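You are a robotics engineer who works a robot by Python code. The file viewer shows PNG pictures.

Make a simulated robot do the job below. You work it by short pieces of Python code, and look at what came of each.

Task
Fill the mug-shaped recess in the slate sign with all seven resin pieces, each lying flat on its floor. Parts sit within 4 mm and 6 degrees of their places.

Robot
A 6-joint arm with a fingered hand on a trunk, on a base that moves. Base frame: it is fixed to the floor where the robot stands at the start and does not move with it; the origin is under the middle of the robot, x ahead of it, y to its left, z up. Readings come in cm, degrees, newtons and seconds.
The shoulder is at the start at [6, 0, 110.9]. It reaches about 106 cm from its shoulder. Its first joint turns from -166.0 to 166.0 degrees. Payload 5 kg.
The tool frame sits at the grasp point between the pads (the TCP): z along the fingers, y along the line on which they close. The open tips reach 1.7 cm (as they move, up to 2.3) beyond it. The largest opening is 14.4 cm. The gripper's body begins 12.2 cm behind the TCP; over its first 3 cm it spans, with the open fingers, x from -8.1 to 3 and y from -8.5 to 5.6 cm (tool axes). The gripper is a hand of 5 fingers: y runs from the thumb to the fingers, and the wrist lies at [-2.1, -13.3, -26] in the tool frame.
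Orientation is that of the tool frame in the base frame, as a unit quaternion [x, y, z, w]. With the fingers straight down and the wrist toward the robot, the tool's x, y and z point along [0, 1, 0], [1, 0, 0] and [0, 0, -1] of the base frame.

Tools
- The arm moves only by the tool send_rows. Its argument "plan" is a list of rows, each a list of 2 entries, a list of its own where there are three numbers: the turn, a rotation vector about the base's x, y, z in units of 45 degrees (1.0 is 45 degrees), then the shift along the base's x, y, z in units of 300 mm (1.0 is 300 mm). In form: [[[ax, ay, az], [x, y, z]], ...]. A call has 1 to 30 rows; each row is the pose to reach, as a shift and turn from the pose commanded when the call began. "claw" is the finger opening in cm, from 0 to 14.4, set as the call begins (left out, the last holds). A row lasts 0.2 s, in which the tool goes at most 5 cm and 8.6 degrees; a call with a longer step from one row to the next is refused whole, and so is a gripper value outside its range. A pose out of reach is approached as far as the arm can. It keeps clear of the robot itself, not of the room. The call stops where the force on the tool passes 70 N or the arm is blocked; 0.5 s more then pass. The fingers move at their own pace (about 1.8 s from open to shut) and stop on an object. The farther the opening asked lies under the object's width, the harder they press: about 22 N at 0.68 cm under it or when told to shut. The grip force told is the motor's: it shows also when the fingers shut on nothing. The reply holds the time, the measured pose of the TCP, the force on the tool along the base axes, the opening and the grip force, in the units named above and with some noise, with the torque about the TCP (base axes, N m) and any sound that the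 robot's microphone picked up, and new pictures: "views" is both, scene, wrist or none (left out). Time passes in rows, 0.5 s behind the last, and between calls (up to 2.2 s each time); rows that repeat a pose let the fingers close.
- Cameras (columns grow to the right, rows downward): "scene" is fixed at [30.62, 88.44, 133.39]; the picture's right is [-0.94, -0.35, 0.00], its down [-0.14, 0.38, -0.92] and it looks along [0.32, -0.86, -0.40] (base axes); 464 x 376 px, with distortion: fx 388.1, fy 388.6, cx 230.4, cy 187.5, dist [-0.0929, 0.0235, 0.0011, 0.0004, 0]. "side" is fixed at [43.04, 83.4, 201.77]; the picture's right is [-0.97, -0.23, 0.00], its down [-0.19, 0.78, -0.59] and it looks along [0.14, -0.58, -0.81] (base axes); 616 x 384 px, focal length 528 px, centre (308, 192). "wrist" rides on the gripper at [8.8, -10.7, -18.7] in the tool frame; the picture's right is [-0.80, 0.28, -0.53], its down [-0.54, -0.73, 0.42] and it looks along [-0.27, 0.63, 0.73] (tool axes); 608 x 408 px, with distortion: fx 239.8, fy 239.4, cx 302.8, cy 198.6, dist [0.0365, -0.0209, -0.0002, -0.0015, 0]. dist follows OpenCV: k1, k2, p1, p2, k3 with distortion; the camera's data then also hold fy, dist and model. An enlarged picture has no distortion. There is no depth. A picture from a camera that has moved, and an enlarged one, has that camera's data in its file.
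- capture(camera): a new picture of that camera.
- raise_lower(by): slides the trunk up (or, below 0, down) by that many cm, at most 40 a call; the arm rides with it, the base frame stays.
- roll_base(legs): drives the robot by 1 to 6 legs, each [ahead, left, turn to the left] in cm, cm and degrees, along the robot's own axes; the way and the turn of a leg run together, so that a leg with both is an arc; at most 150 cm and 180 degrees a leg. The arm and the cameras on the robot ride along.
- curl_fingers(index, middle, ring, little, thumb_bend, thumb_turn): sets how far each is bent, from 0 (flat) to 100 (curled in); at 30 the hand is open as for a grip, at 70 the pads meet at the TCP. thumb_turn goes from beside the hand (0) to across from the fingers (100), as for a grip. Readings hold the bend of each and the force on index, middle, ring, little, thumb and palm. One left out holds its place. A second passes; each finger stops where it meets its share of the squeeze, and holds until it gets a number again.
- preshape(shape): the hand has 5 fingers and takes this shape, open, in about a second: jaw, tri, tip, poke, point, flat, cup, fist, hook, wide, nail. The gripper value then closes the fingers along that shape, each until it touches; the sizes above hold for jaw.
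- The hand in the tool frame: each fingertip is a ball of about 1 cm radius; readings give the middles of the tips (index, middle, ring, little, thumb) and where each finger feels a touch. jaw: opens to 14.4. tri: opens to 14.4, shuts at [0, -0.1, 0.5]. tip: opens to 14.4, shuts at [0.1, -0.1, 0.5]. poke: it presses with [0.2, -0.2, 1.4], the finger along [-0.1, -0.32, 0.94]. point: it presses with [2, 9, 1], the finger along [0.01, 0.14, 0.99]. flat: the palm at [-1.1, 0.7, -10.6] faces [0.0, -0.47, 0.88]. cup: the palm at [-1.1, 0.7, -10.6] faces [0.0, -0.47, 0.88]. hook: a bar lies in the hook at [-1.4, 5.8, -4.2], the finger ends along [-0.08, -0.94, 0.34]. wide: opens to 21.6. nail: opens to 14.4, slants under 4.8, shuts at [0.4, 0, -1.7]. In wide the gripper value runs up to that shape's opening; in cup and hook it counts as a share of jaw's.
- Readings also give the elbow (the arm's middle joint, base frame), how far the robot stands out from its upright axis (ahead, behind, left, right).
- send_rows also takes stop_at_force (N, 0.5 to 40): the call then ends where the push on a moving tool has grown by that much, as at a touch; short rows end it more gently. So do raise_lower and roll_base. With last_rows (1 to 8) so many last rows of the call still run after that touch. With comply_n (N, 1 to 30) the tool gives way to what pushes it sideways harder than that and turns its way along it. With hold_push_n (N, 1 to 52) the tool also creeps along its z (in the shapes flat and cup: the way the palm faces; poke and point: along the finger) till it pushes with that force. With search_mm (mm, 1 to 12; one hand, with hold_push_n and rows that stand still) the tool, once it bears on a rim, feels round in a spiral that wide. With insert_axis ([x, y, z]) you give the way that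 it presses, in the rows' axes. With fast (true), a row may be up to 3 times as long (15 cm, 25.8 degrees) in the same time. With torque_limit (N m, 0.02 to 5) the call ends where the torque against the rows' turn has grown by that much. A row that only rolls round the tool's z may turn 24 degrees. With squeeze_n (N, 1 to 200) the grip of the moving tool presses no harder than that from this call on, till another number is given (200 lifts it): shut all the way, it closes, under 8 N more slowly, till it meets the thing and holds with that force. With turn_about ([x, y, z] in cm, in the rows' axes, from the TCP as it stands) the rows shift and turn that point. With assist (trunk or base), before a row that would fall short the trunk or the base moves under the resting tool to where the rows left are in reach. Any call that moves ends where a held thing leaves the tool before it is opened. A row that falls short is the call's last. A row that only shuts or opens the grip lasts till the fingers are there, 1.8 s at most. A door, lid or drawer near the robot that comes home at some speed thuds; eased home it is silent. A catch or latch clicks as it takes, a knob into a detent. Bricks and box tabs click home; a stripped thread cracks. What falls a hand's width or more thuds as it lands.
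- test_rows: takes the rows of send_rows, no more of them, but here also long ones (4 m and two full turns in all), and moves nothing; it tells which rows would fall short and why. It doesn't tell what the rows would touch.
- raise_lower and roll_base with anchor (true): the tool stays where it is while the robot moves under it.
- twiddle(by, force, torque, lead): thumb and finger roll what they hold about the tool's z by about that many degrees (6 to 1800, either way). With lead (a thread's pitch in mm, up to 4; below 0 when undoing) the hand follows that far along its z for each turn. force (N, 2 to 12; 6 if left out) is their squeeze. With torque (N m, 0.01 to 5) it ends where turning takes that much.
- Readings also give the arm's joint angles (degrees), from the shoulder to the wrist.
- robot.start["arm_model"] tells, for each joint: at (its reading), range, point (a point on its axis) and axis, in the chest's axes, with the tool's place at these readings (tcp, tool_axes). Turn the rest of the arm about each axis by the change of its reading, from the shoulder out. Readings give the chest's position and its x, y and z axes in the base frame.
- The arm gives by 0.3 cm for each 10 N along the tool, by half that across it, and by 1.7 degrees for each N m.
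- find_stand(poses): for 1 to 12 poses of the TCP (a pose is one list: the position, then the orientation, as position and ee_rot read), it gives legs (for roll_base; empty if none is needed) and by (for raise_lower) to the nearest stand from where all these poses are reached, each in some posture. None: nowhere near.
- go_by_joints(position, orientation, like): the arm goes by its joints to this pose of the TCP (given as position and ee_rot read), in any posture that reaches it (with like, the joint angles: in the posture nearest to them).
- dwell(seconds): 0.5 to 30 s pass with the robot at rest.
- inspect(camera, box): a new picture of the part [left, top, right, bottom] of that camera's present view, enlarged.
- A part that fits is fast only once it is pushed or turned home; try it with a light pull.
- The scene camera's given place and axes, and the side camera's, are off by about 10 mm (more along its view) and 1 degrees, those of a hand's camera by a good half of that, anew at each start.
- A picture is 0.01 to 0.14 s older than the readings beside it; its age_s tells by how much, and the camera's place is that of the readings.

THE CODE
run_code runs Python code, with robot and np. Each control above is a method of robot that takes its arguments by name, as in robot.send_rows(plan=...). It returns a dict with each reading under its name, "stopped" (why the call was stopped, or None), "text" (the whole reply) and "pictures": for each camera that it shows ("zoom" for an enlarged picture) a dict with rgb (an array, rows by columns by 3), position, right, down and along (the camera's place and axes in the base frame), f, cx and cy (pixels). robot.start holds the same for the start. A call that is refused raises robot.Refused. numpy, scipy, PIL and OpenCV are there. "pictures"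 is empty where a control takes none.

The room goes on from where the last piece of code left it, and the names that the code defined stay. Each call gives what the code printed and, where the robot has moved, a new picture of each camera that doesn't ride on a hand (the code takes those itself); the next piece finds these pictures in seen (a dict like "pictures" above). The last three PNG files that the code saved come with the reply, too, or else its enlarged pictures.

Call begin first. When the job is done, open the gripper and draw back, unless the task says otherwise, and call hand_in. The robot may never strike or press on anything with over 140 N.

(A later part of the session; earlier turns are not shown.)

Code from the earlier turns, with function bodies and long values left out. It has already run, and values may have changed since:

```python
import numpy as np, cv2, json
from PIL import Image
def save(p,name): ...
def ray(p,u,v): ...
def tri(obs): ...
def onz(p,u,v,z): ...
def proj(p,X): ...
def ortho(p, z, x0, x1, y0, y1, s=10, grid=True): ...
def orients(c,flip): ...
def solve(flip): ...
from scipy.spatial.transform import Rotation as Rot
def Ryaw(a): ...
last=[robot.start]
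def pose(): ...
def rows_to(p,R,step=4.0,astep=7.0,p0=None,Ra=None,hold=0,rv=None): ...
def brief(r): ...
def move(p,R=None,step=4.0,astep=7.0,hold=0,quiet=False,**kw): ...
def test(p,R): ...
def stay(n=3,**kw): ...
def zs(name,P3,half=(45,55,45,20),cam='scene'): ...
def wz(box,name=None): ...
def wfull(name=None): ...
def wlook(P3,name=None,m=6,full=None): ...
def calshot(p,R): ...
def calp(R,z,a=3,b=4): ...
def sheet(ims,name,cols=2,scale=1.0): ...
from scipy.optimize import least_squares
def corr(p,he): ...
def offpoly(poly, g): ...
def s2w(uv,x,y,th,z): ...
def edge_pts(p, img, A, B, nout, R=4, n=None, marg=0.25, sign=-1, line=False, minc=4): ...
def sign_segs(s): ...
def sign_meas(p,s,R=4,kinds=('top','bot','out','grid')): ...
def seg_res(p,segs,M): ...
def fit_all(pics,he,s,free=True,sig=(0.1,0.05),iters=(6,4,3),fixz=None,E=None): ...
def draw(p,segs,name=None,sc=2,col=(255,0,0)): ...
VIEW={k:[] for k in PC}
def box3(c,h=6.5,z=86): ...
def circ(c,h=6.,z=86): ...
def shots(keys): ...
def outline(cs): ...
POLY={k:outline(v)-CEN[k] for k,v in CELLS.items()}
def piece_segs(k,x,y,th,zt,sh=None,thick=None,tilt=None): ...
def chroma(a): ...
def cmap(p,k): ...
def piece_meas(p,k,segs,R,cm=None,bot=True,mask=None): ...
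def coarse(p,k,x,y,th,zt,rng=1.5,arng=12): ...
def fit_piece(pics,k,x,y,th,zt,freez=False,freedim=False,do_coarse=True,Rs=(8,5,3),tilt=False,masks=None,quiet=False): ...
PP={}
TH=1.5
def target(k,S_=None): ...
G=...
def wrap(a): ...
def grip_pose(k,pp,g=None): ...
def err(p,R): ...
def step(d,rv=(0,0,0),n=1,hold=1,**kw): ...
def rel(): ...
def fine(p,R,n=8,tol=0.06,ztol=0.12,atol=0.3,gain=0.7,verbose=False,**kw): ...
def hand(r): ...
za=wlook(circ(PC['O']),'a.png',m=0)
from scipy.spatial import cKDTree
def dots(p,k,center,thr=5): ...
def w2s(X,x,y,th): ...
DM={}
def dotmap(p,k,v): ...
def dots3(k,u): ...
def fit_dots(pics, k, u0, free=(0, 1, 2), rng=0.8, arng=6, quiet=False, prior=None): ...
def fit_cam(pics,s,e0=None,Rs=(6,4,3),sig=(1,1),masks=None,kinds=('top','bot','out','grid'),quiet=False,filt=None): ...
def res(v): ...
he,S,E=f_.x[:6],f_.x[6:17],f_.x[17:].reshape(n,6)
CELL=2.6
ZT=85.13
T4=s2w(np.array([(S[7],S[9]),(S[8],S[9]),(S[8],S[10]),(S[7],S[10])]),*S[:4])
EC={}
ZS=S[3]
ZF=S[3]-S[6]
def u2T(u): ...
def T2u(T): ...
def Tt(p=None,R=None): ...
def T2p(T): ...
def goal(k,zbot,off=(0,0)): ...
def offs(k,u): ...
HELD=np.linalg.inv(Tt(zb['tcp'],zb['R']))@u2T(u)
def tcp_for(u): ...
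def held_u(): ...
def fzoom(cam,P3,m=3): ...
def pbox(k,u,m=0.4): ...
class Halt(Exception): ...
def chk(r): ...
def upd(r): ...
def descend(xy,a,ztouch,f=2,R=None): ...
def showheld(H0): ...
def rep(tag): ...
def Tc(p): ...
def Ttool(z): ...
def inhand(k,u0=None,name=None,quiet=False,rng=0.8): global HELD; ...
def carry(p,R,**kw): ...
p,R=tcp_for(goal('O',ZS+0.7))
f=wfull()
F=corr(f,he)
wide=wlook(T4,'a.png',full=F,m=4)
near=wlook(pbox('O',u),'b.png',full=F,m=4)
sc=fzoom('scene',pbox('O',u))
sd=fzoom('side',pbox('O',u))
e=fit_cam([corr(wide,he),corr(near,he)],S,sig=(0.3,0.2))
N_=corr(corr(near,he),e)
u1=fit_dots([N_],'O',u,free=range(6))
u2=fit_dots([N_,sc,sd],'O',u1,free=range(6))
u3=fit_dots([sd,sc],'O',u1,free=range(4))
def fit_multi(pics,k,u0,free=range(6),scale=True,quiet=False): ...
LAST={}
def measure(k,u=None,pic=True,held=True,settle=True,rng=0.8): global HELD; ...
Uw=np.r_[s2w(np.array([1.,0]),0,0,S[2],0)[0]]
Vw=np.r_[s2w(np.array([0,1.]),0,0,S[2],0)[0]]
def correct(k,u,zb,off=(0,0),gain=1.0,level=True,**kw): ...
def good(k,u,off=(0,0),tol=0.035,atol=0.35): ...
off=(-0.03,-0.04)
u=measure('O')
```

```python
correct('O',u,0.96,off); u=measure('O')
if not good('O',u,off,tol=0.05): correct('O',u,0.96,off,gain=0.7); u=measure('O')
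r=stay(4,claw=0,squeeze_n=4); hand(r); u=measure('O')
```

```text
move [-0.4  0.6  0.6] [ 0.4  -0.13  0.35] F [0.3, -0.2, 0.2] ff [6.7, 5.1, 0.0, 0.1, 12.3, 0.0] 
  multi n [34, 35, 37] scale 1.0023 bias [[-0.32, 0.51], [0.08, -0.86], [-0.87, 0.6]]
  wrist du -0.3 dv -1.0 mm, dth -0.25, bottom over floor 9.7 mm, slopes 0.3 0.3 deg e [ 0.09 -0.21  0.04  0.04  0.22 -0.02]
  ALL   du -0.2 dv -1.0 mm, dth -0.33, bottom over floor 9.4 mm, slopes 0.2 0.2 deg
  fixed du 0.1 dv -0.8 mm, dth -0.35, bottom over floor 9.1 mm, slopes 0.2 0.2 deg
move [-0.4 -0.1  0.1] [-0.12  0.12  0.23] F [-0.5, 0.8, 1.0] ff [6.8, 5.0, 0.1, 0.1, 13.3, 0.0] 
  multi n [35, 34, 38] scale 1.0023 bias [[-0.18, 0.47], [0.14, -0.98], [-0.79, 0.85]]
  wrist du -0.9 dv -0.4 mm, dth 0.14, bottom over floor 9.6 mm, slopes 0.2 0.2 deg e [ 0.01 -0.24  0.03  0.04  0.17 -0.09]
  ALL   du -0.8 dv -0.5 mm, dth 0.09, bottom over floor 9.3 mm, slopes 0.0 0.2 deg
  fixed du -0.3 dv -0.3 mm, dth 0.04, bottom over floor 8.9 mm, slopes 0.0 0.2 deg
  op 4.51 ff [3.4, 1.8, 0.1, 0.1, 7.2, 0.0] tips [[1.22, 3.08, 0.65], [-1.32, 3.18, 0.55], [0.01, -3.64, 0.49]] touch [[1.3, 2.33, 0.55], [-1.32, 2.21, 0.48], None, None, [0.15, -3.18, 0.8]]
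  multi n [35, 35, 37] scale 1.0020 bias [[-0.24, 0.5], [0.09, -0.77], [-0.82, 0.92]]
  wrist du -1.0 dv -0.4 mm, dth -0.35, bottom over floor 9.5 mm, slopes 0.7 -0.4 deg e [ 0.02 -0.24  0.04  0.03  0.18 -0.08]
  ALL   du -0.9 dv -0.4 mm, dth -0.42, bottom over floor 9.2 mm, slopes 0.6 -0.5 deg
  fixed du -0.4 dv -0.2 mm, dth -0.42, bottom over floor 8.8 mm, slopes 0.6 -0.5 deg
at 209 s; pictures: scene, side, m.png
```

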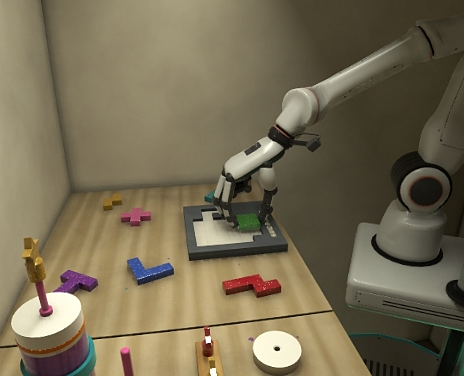

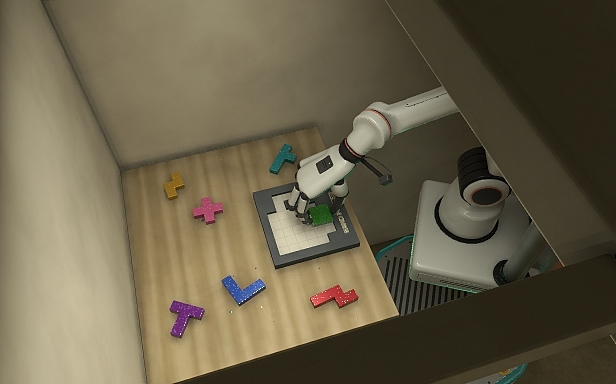

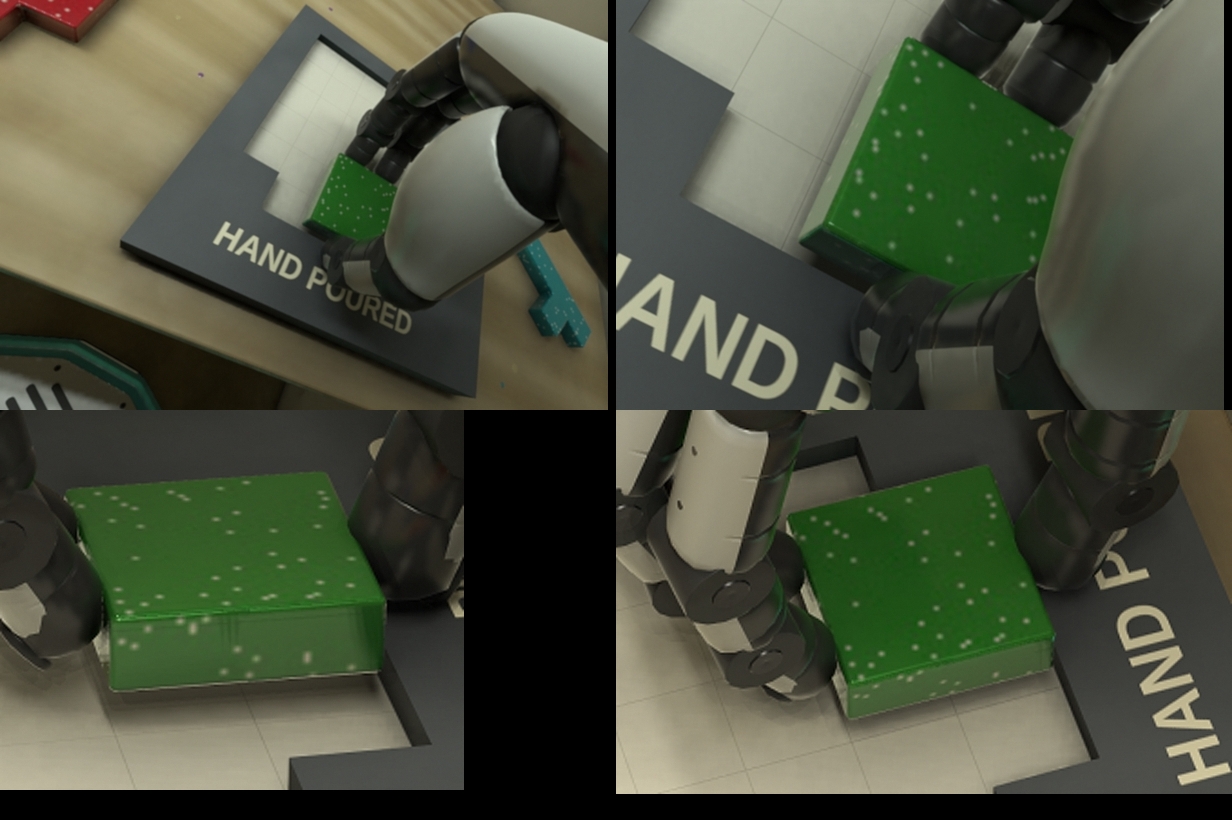

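```python
r=stay(5,claw=6.2); hand(r); brief(r)
step([0,0,2],n=3); step([0,0,4],n=3)
p,R=pose(); move(p+Uw*4,R,hold=1)
u=measure('O',goal('O',ZF),held=False)
```

```text
op 6.13 ff [0.0, 0.1, 0.0, 0.0, 0.9, 0.0] tips [[1.35, 4.14, 0.57], [-1.39, 4.12, 0.67], [0.0, -4.22, 0.33]] touch [None, None, None, None, [0.63, -4.73, 1.81]]
t 211.7 p [57.67, 9.03, 88.93] yaw 30.0 z [ 0.005  0.004 -1.   ] F [-0.7, 0.3, 0.7] op 6.13 gf 0.0 stop None
t 214.7 p [59.66, 5.29, 94.82] yaw 30.0 z [ 0.008  0.009 -1.   ] F [-0.4, 0.2, 0.1] op 6.16 gf 0.1 stop None
  multi n [38, 36, 38] scale 1.0033 bias [[-0.47, 0.71], [-0.16, -1.84], [-0.59, 0.39]]
  wrist du -0.8 dv -1.2 mm, dth 0.24, bottom over floor 1.1 mm, slopes -0.0 -0.0 deg e [ 0.17 -0.18 -0.01  0.03  0.01 -0.03]
  ALL   du -0.8 dv -1.1 mm, dth 0.16, bottom over floor 1.0 mm, slopes -0.6 0.0 deg
  fixed du -0.4 dv -0.8 mm, dth 0.02, bottom over floor 0.3 mm, slopes -0.6 0.0 deg
at 215 s; pictures: scene, side, m.png
```

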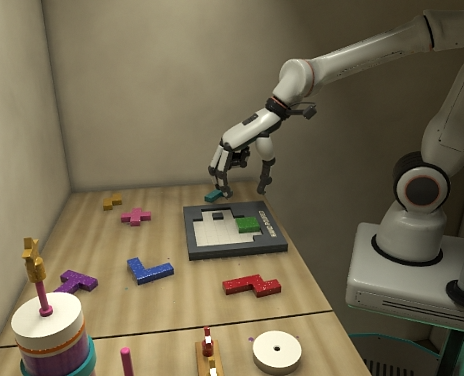

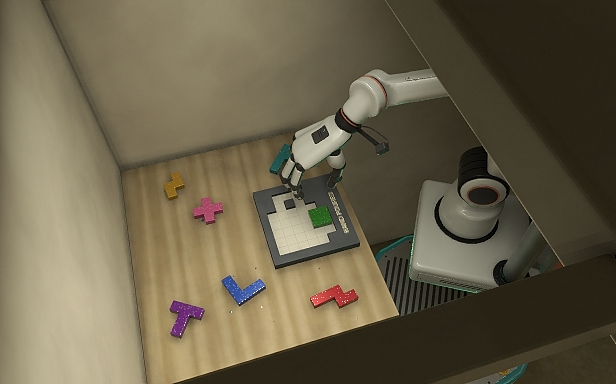

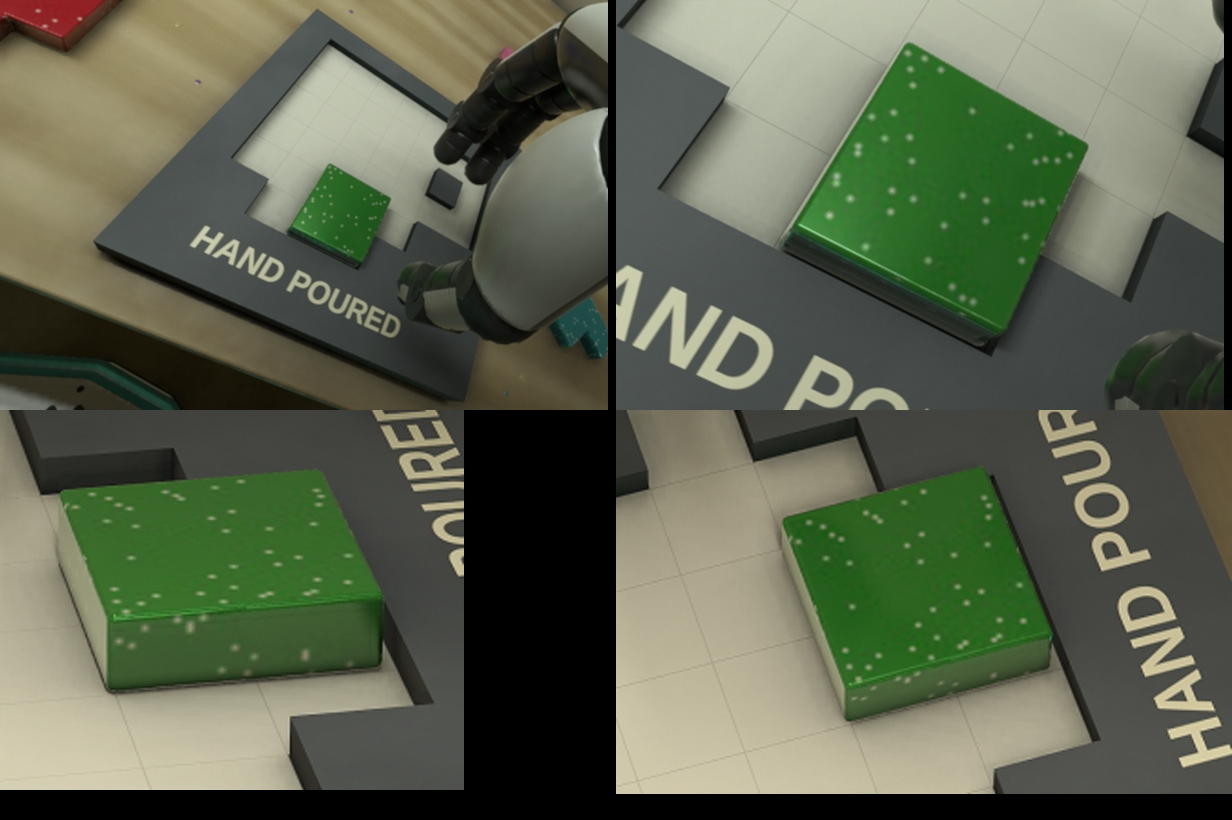

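```python
PLACED={'O':u.copy()}
def seen_filter(p,segs,M):
    # drop edge points hidden by or close to placed pieces
    mask=np.zeros(p['rgb'].shape[:2],np.uint8)
    for k,uu in PLACED.items():
        for a,b in zip(*[iter(piece_segs(k,*uu[:4],sh=-0.12,thick=TH))]*2):
            cv2.fillPoly(mask,[np.round(proj(p,np.array([a[1],a[2],b[2],b[1]]))).astype(np.int32)],1)
        cv2.fillPoly(mask,[np.round(proj(p,s2w(offpoly(POLY[k]*CELL,0.12),*uu[:4]))).astype(np.int32)],1)
    mask=cv2.dilate(mask,np.ones((5,5),np.uint8)); out=[]
    for j,t,m,nn in M:
        ok=mask[np.clip(m[:,1].astype(int),0,mask.shape[0]-1),np.clip(m[:,0].astype(int),0,mask.shape[1]-1)]==0
        if ok.any(): out.append((j,t[ok],m[ok],nn[ok]))
    return out
move([66,8,103],Ryaw(30),hold=1)
FZ={}
for cam in ('scene','side'):
    FZ[cam]=[fzoom(cam,s2w(np.array([(a,b),(a+9,b),(a,b+9),(a+9,b+9)]),*S[:4])) for a,b in ((-1,-1),(-1,8),(10,-1),(8,8))]
    e=fit_cam(FZ[cam],S,Rs=(4,3),sig=(0.5,0.5),filt=seen_filter)
    for p in FZ[cam]:
        M=seen_filter(p,sign_segs(S),sign_meas(p,S,3)); segs=sign_segs(S)
        print(cam,p['f'],{kd:(round(float(np.median(abs(seg_res(p,segs,[m for m in M if segs[m[0]][0]==kd])))),2),round(float(np.median(abs(seg_res(corr(p,e),segs,[m for m in M if segs[m[0]][0]==kd])))),2)) for kd in ('top','bot','out','grid') if any(segs[m[0]][0]==kd for m in M)})
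    FZ[cam+'e']=e
u1=fit_dots([LAST['near']],'O',u,free=range(4))
fit_multi([LAST['near'],corr(LAST['sc'],FZ['scenee']),corr(LAST['sd'],FZ['sidee'])],'O',u1,free=range(4)).round(3)
sheet([draw(LAST['sc'],sign_segs(S)+piece_segs('O',*u1[:4],thick=u1[3]-ZF)),draw(LAST['sd'],sign_segs(S)+piece_segs('O',*u1[:4],thick=u1[3]-ZF))],'d.png',cols=1)
draw(LAST['near'],sign_segs(S)+piece_segs('O',*u1[:4],thick=u1[3]-ZF),'e.png');
```

```text
t 216.5 p [65.88, 8.53, 103.11] yaw 30.0 z [-0.005 -0.001 -1.   ] F [-0.9, 0.4, 0.2] op 6.15 gf 0.1 stop None
cam [-0.072 -0.03   0.017  0.041 -0.118  0.18 ] n 893 med 0.23
scene 3608.2 {'top': (0.42, 0.17), 'bot': (1.12, 0.73), 'grid': (0.22, 0.12)}
scene 3452.7 {'top': (0.32, 0.87), 'bot': (0.61, 1.01), 'out': (2.64, 3.49), 'grid': (0.33, 0.33)}
scene 4003.8 {'top': (0.54, 0.57), 'bot': (0.99, 0.8), 'out': (0.21, 0.15), 'grid': (0.15, 0.08)}
scene 3771.7 {'top': (0.55, 0.39), 'bot': (0.35, 0.78), 'out': (0.27, 0.17), 'grid': (0.2, 0.2)}
cam [ 0.411 -0.329  0.078  0.766  1.006  0.499] n 981 med 0.21
side 4531.7 {'top': (0.57, 0.17), 'grid': (0.36, 0.18)}
side 4624.8 {'top': (1.02, 0.85), 'bot': (0.79, 0.74), 'out': (1.28, 3.8), 'grid': (0.18, 0.09)}
side 4892.9 {'top': (0.57, 0.71), 'bot': (1.06, 0.2), 'out': (0.07, 0.8), 'grid': (0.87, 0.42)}
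side 4916.7 {'top': (0.83, 1.16), 'bot': (0.65, 0.31), 'out': (1.32, 3.82), 'grid': (0.34, 0.18)}
O dots [ 57.333   8.965 -59.434  88.201  -0.01    0.001] n [38] of 43 med 0.11
  multi n [38, 36, 38] scale 1.0023 bias [[-0.17, 0.19], [-0.22, -0.39], [0.0, 0.11]]
at 217 s; pictures: scene, side, d.png, e.png
```

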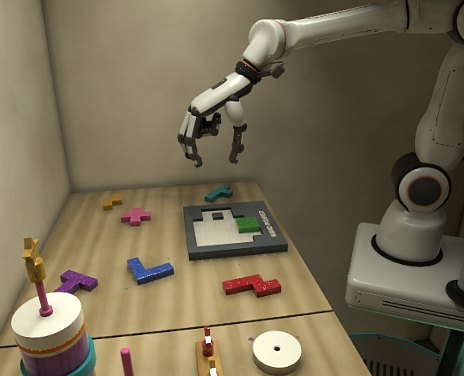

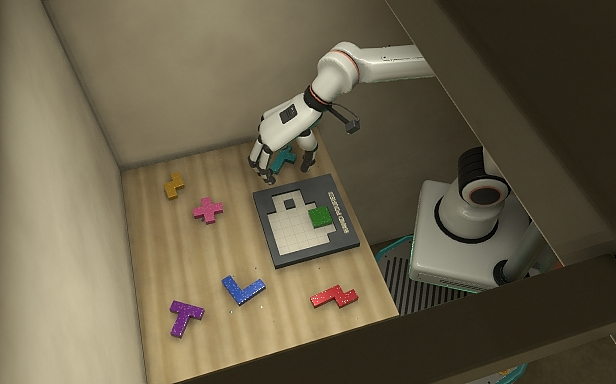

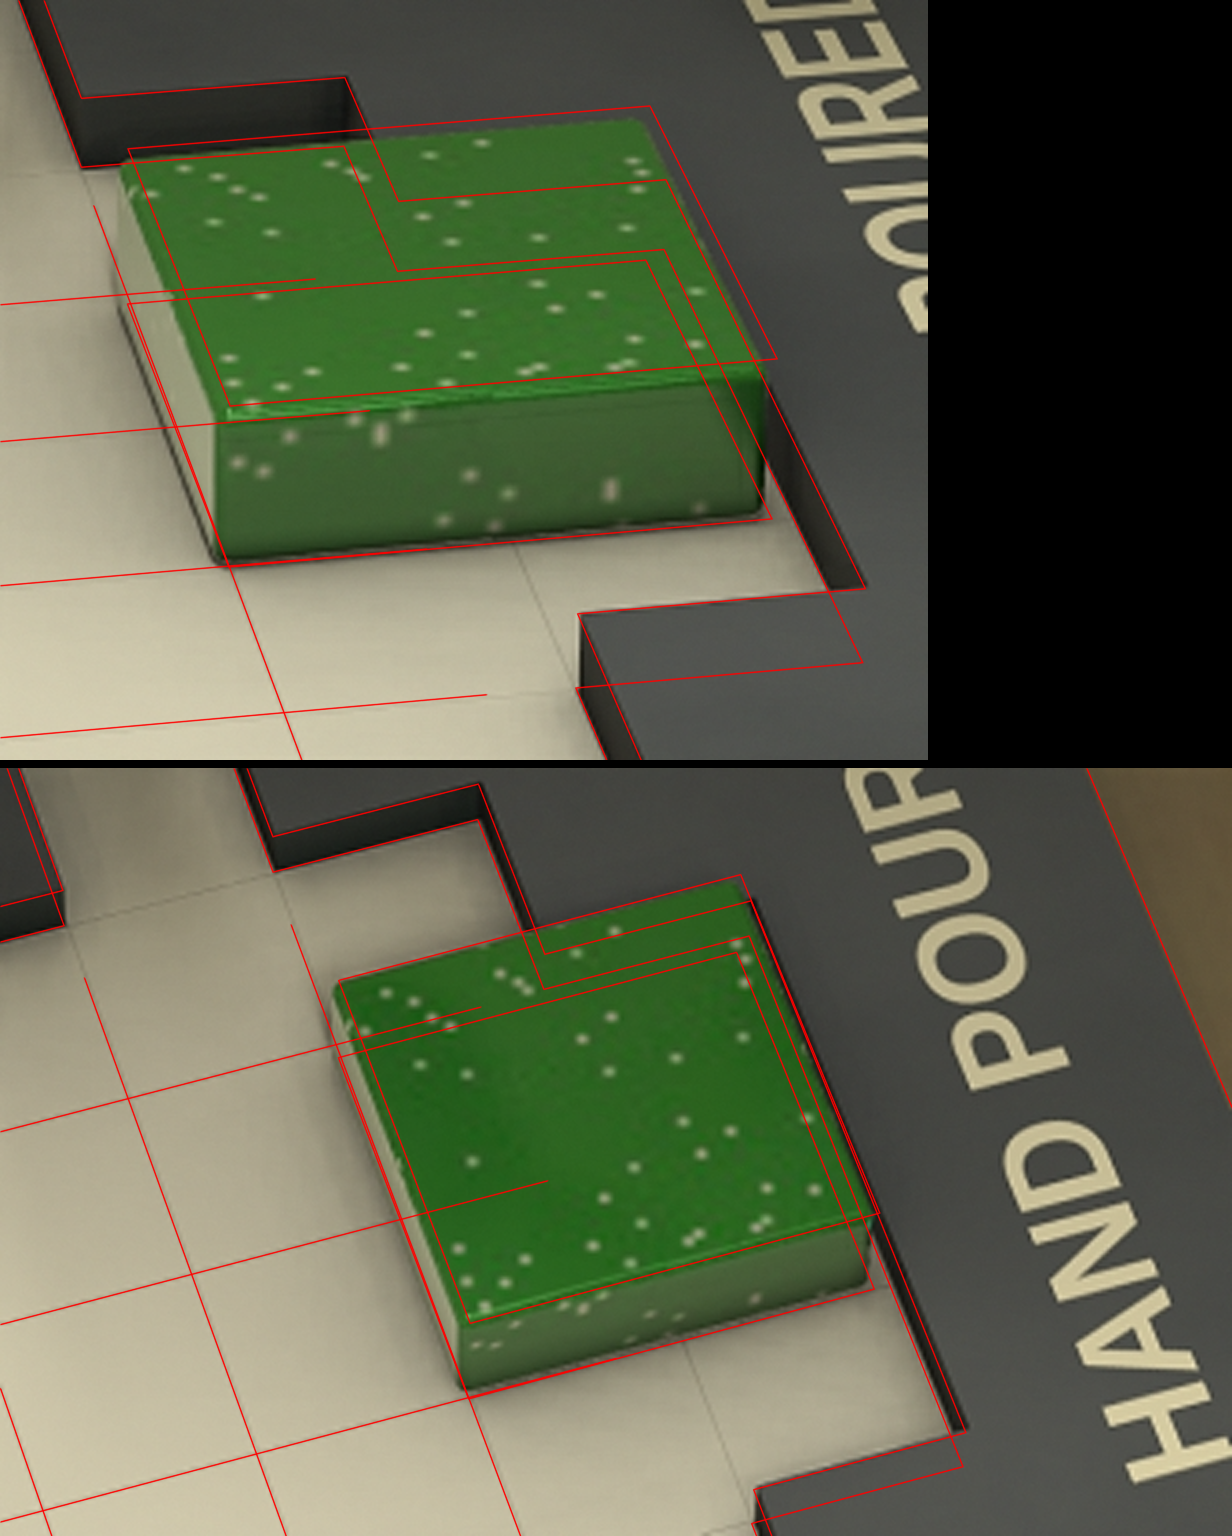

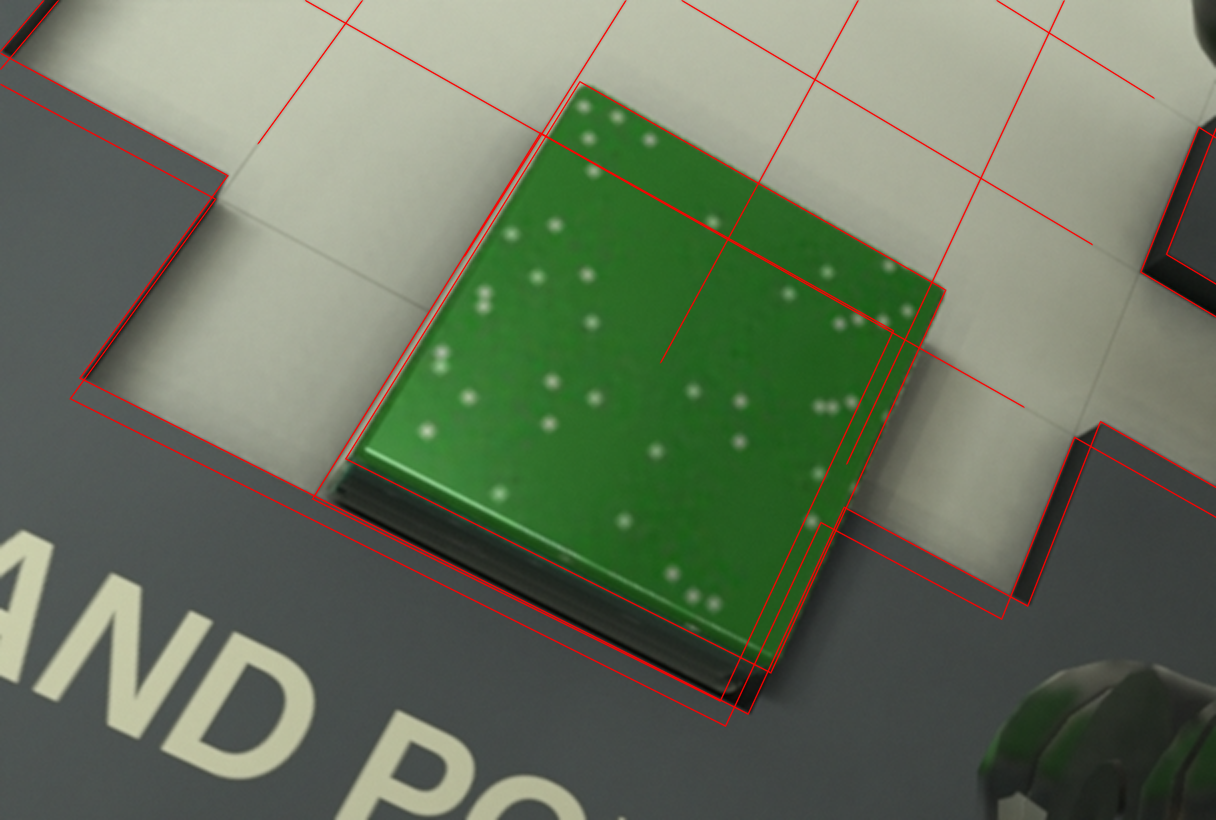

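```python
def compose(e1,e2):
    R1=Rot.from_rotvec(e1[:3],degrees=True); return np.r_[(R1*Rot.from_rotvec(e2[:3],degrees=True)).as_rotvec(degrees=True),e1[3:]+R1.apply(e2[3:])]
for cam in ('scene','side'): EC[cam]=compose(EC[cam],FZ[cam+'e'])
sc=corr(LAST['sc'],FZ['scenee']); sd=corr(LAST['sd'],FZ['sidee'])
u0=u.copy(); u0[4:]=0
uu=fit_multi([LAST['near'],sc,sd],'O',u0,free=range(4)); print(uu.round(3),offs('O',uu),'thick',uu[3]-ZF)
PLACED['O']=uu[:6]
sg=piece_segs('O',*uu[:4],thick=uu[3]-ZF)
sheet([draw(sc,sg),draw(sd,sg)],'d.png',cols=1); draw(LAST['near'],sg,'e.png');
```

```text
multi n [38, 36, 38] scale 1.0010 bias [[-0.18, 0.25], [-0.28, -0.24], [-0.02, 0.18]]
[ 57.356   8.969 -59.493  88.131   0.      0.      1.001] du -0.8 dv -1.2 mm, dth 0.23, bottom over floor 0.8 mm, slopes 0.0 0.0 deg thick 1.5824727819367865
at 217 s; pictures: d.png, e.png
```

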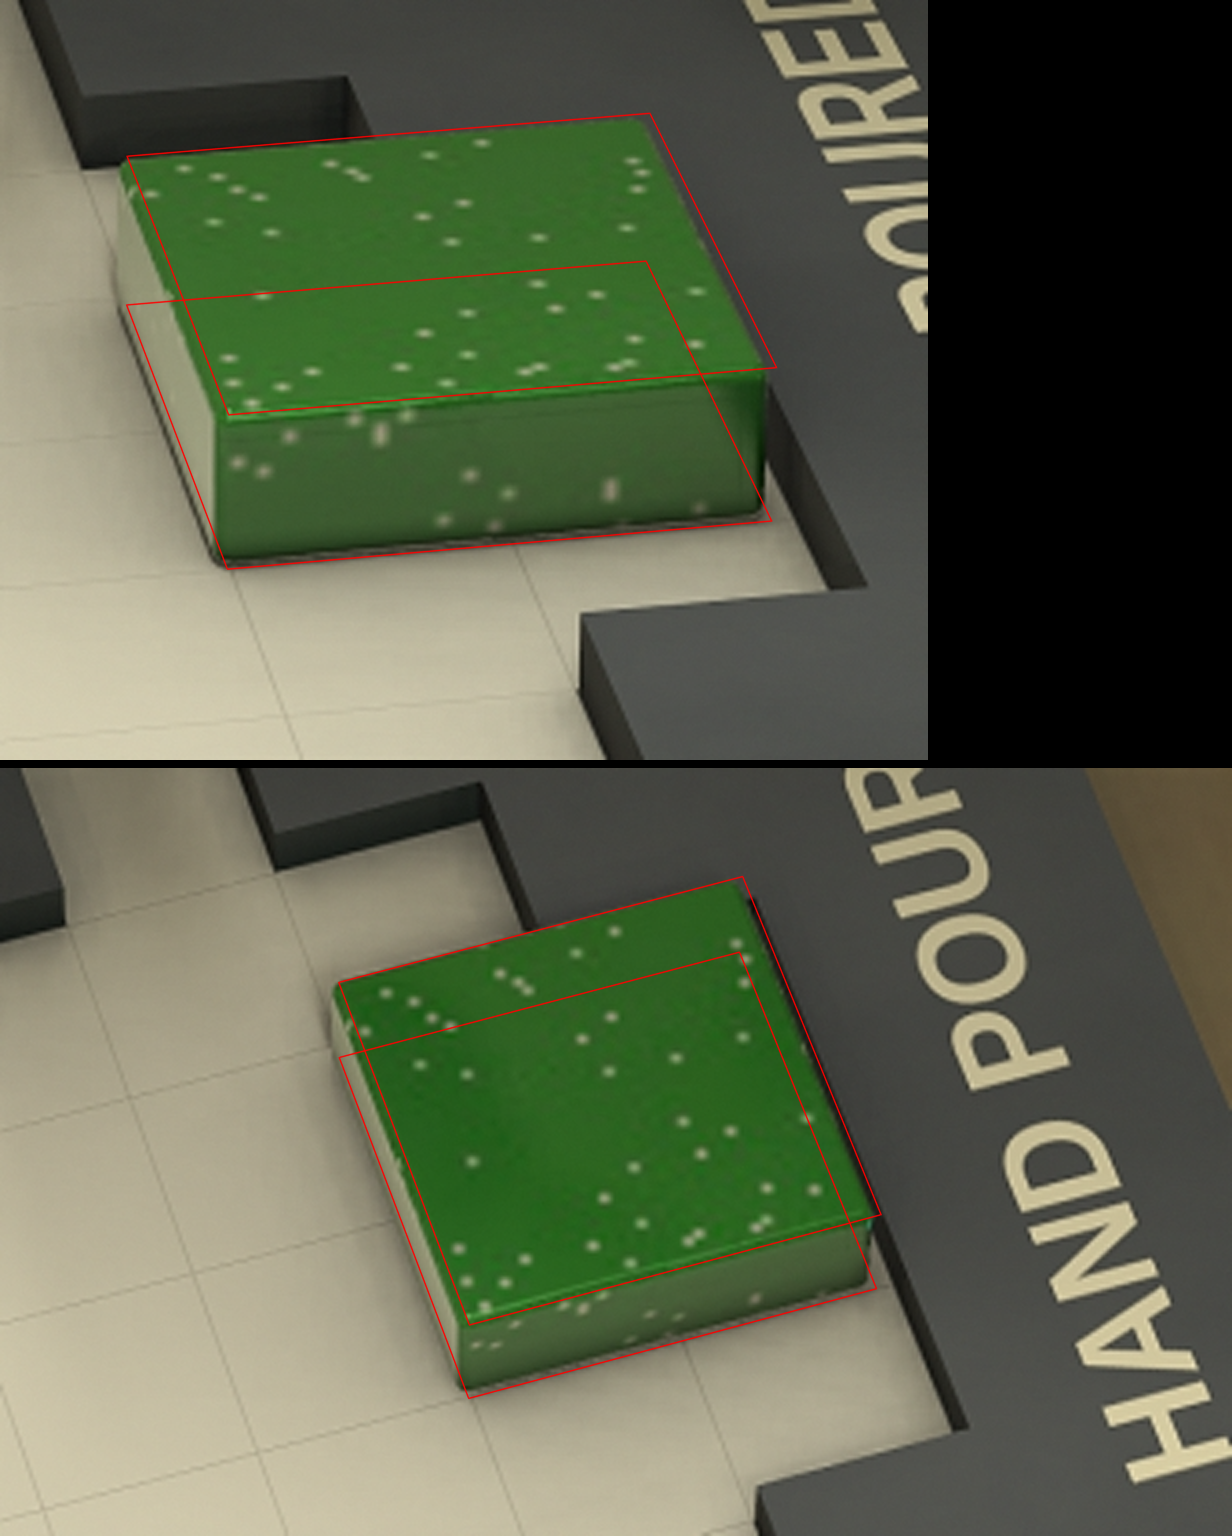

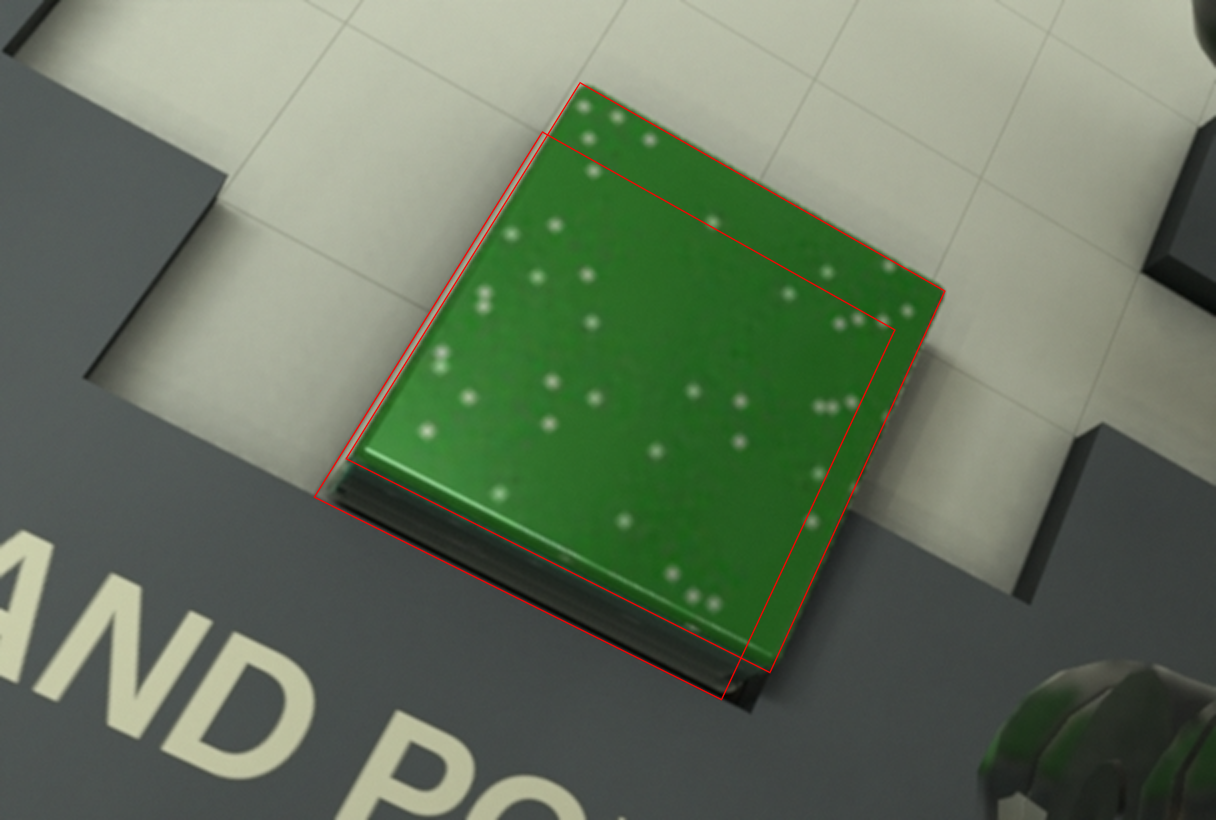

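```python
TH=1.58
def edge_offsets(p,k,u,R=None):
    cm=cmap(p,k); out=[]
    segs=piece_segs(k,*u[:4],tilt=u[4:6]); scl=p['f']/np.dot(u[[0,1,3]]-p['position'],p['along']); R=R or max(3,int(0.22*scl))
    for j,(kd,A,B,n) in enumerate(segs):
        if kd!='top': continue
        t,m,nn=edge_pts(p,cm,A,B,n,R,sign=-1,minc=8,marg=0.4)
        if len(t)<4: continue
        X=A+t[:,None]*(B-A); o=np.array([(onz(p,*mm,x[2])-x)@n for mm,x in zip(m,X)])
        cam=p['position']-(A+B)/2; out.append((j//2,cam@n/cam[2],np.median(o),np.median(abs(o-np.median(o))),len(t),w2s(n[None],0,0,u[2])[0].round()))
    return out
OV=[]
for p,u0 in ((corr(VIEW['O'][0],he),[86.9,29.55,-89,86.7]),(corr(VIEW['O'][1],he),[86.9,29.55,-89,86.7]),(corr(za,he),[86.5,29.6,-87,86.8])):
    OV.append((p,fit_dots([p],'O',u0,free=range(4),quiet=True)))
OV+=[(LAST['near'],PLACED['O']),(sc,PLACED['O']),(sd,PLACED['O'])]
for a in (-60,120,75):
    R=Ryaw(a); M=R.as_matrix(); p=np.array([*PLACED['O'][:2],0])-4*M[:,0]+3*M[:,1]; p[2]=97
    if a==120: move([62,10,99],Ryaw(30))
    move(p,R,hold=2); upd(robot.dwell(seconds=0.5)); z=corr(wlook(pbox('O',PLACED['O']),full=corr(wfull(),he),m=4),he)
    OV.append((z,fit_dots([z],'O',PLACED['O'],free=range(4))))
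rows=[]
for i,(p,uu) in enumerate(OV):
    for o in edge_offsets(p,'O',uu): print(i,o[0],'a %.2f off %.2f mm mad %.2f n %d'%(o[1],o[2]*10,o[3]*10,o[4]),o[5]); rows.append(o)
sheet([o[0]['rgb'] for o in OV[-3:]],'sh.png')
```

```text
t 219.6 p [55.44, 4.16, 97.18] yaw -60.2 z [ 0.005 -0.005 -1.   ] F [0.9, -0.1, 0.7] op 6.15 gf 0.1 stop None
O dots [ 57.281   8.986 -59.508  88.206   0.      0.   ] n [39] of 43 med 0.06
t 223.3 p [61.9, 9.91, 98.58] yaw 30.3 z [-0.004 -0.007 -1.   ] F [0.6, -0.2, 0.1] op 6.15 gf 0.1 stop None
t 226.4 p [59.54, 13.67, 97.28] yaw 119.9 z [ 0.001 -0.002 -1.   ] F [0.1, 0.3, -0.1] op 6.15 gf 0.0 stop None
O dots [ 57.367   8.958 -59.5    88.216   0.      0.   ] n [23] of 43 med 0.05
t 228.8 p [61.93, 10.86, 97.05] yaw 75.1 z [ 0.001  0.008 -1.   ] F [-0.1, 0.6, -0.2] op 6.15 gf 0.1 stop None
O dots [ 57.327   8.891 -59.534  88.15    0.      0.   ] n [38] of 43 med 0.06
0 0 a -0.57 off 0.00 mm mad 0.01 n 16 [ 0. -1.]
0 1 a -0.25 off 0.02 mm mad 0.02 n 16 [1. 0.]
0 2 a 0.41 off -0.00 mm mad 0.04 n 16 [-0.  1.]
0 3 a 0.09 off -0.27 mm mad 0.02 n 16 [-1. -0.]
1 0 a -0.56 off 0.02 mm mad 0.02 n 16 [ 0. -1.]
1 1 a 0.43 off 1.13 mm mad 0.02 n 16 [1. 0.]
1 2 a 0.40 off -0.05 mm mad 0.03 n 16 [-0.  1.]
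1 3 a -0.59 off -1.11 mm mad 0.04 n 16 [-1. -0.]
2 0 a -0.70 off 0.62 mm mad 0.22 n 16 [ 0. -1.]
2 1 a -0.57 off -1.51 mm mad 0.11 n 11 [ 1. -0.]
2 2 a 0.43 off -0.07 mm mad 0.19 n 10 [-0.  1.]
2 3 a 0.30 off 0.10 mm mad 0.05 n 16 [-1.  0.]
3 0 a -0.52 off 0.08 mm mad 0.02 n 16 [-0. -1.]
3 1 a -0.24 off 0.08 mm mad 0.15 n 16 [ 1. -0.]
3 2 a 0.32 off -0.22 mm mad 0.04 n 16 [0. 1.]
3 3 a 0.04 off -0.38 mm mad 0.01 n 16 [-1.  0.]
4 0 a 0.35 off 1.18 mm mad 0.04 n 16 [-0. -1.]
4 1 a -1.87 off -0.98 mm mad 0.09 n 16 [ 1. -0.]
4 2 a -0.46 off -1.24 mm mad 0.03 n 16 [0. 1.]
4 3 a 1.76 off 2.26 mm mad 0.08 n 16 [-1.  0.]
5 0 a 0.20 off 1.01 mm mad 0.03 n 16 [-0. -1.]
5 1 a -0.65 off -0.26 mm mad 0.02 n 16 [ 1. -0.]
5 2 a -0.25 off -0.92 mm mad 0.07 n 16 [0. 1.]
5 3 a 0.61 off 0.53 mm mad 0.05 n 16 [-1.  0.]
6 0 a 0.05 off 0.73 mm mad 0.02 n 16 [ 0. -1.]
6 1 a -0.36 off -0.08 mm mad 0.04 n 16 [1. 0.]
6 2 a -0.23 off -0.93 mm mad 0.04 n 16 [-0.  1.]
6 3 a 0.18 off -0.13 mm mad 0.04 n 16 [-1. -0.]
7 0 a -0.23 off 0.03 mm mad 0.05 n 16 [-0. -1.]
7 1 a 0.18 off 0.65 mm mad 0.03 n 16 [1. 0.]
7 2 a 0.05 off -0.65 mm mad 0.02 n 16 [0. 1.]
7 3 a -0.36 off -0.87 mm mad 0.07 n 12 [-1. -0.]
8 0 a -0.40 off 0.11 mm mad 0.01 n 16 [-0. -1.]
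8 1 a 0.01 off 0.36 mm mad 0.09 n 16 [1. 0.]
8 2 a 0.22 off -0.33 mm mad 0.03 n 16 [0. 1.]
8 3 a -0.19 off -0.72 mm mad 0.03 n 16 [-1. -0.]
at 229 s; pictures: scene, side, sh.png
```

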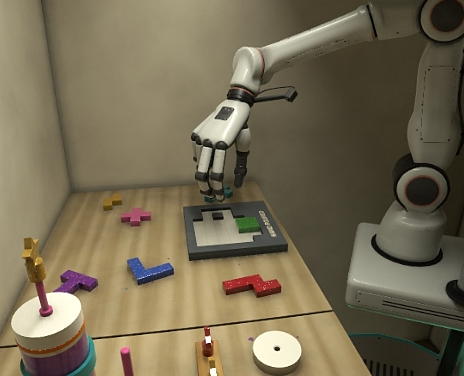

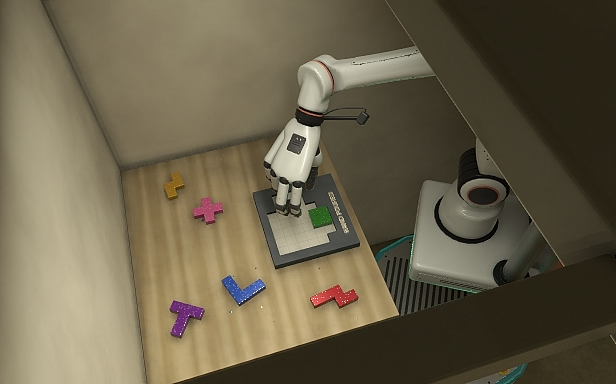

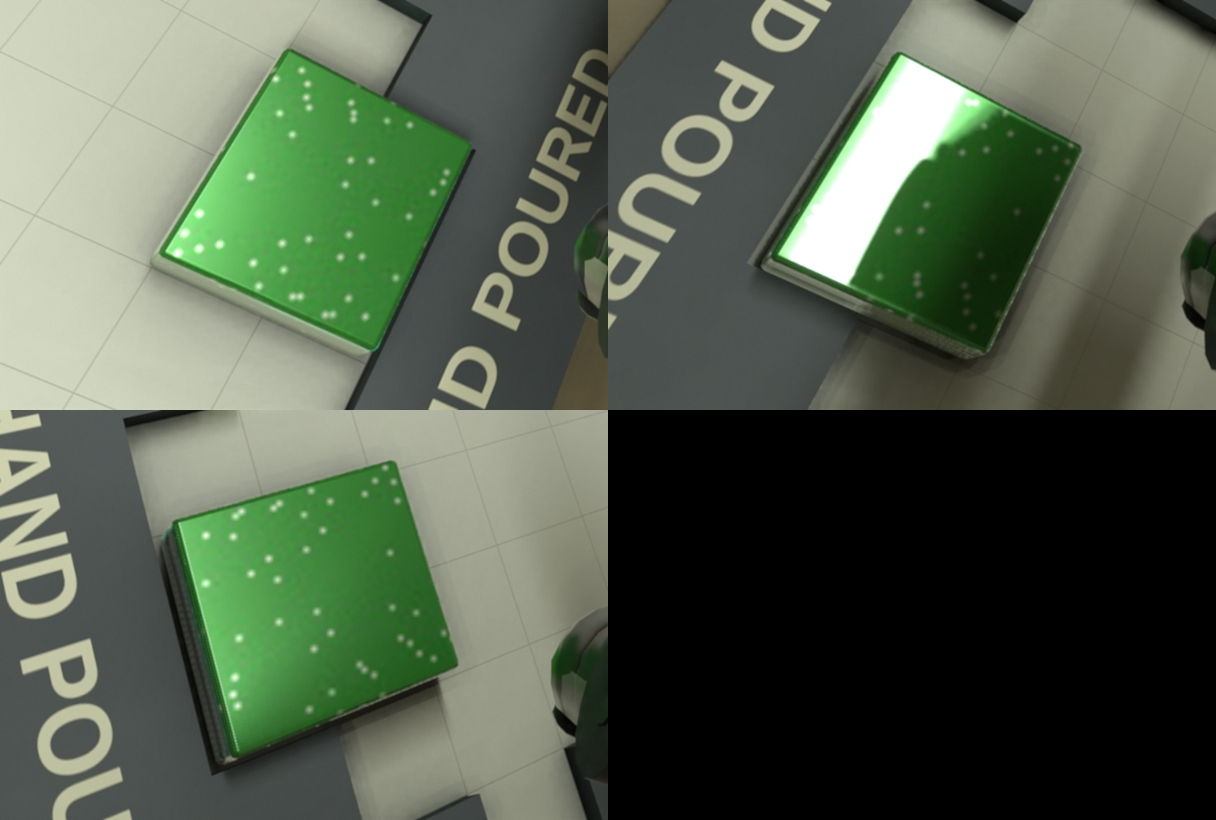

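```python
CH=0.13
def makemap(k,p,pp,name=None,coarse_=True,mask=None):
    v=fit_piece([p],k,*pp,ZT+TH-CH,do_coarse=coarse_,masks=[mask],quiet=True)
    v=fit_piece([p],k,*v[:4],freez=True,do_coarse=False,Rs=(4,3),masks=[mask])
    im=draw(p,[s for s in piece_segs(k,*v[:4]) if s[0]=='top'],sc=1,col=(255,255,0))
    v[3]+=CH; DM[k]=dotmap(p,k,v)
    for a in proj(p,s2w(DM[k],*v[:4])): cv2.circle(im,(int(a[0]),int(a[1])),5,(0,255,255),1)
    if name: Image.fromarray(im).save(name)
    print(k,len(DM[k]),'dots'); return v[:4],im
ims=[]
for k in 'OTVXZ':
    v,im=makemap(k,corr(VIEW[k][0],he),PP[k] if k!='O' else (86.9,29.55,-89)); ims.append(im)
    if k!='O': PP[k]=v[:3]
sheet(ims,'sh.png')
uu=fit_multi([LAST['near'],sc,sd],'O',PLACED['O'],free=range(4)); print(offs('O',uu)); PLACED['O']=uu[:6]
G['T']=((3.5,2.0),180,1,'tri')
xy,a=grip_pose('T',PP['T']); print(xy,a)
move([66,20,100],Ryaw(30)); move([*xy,ZT+9],Ryaw(a),hold=1,claw=4.2)
upd(robot.dwell(seconds=0.5)); z=wlook(pbox('T',np.r_[PP['T'],ZT+TH]),'a.png',full=corr(wfull('f.png'),he),m=4)
u=fit_dots([corr(z,he)],'T',[*PP['T'],ZT+TH],free=range(4))
```

```text
O [ 86.868  29.579 -88.932  86.674   0.085   1.58    0.      0.   ] n 48 med 0.08
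O 39 dots
T [ 82.093  42.018 177.198  86.537   0.085   1.58    0.      0.   ] n 97 med 0.15
T 56 dots
V [71.221 32.45  50.306 86.361  0.085  1.58   0.     0.   ] n 97 med 0.29
V 52 dots
X [ 86.542  12.831 -60.796  86.901   0.085   1.58    0.      0.   ] n 86 med 0.52
X 38 dots
Z [ 98.131   7.208 -53.05   86.859   0.085   1.58    0.      0.   ] n 76 med 0.27
Z 29 dots
  multi n [39, 37, 38] scale 1.0049 bias [[-0.18, 0.26], [-0.27, -0.22], [-0.01, 0.19]]
du -0.6 dv -1.9 mm, dth 0.23, bottom over floor 0.0 mm, slopes 0.0 0.0 deg
[82.20745391 44.3554415 ] -2.802119042911386
t 231.1 p [66.0, 19.74, 100.08] yaw 30.0 z [-0.01  -0.001 -1.   ] F [-0.1, 0.2, 0.0] op 6.15 gf 0.2 stop None
t 233.3 p [82.37, 44.36, 93.89] yaw -2.9 z [-0.002 -0.007 -1.   ] F [0.4, -0.6, -0.1] op 4.1 gf 0.1 stop None
T dots [ 82.051  41.997 177.15   86.808   0.      0.   ] n [20] of 56 med 0.11
at 234 s; pictures: scene, side, sh.png, f.png, a.png
```

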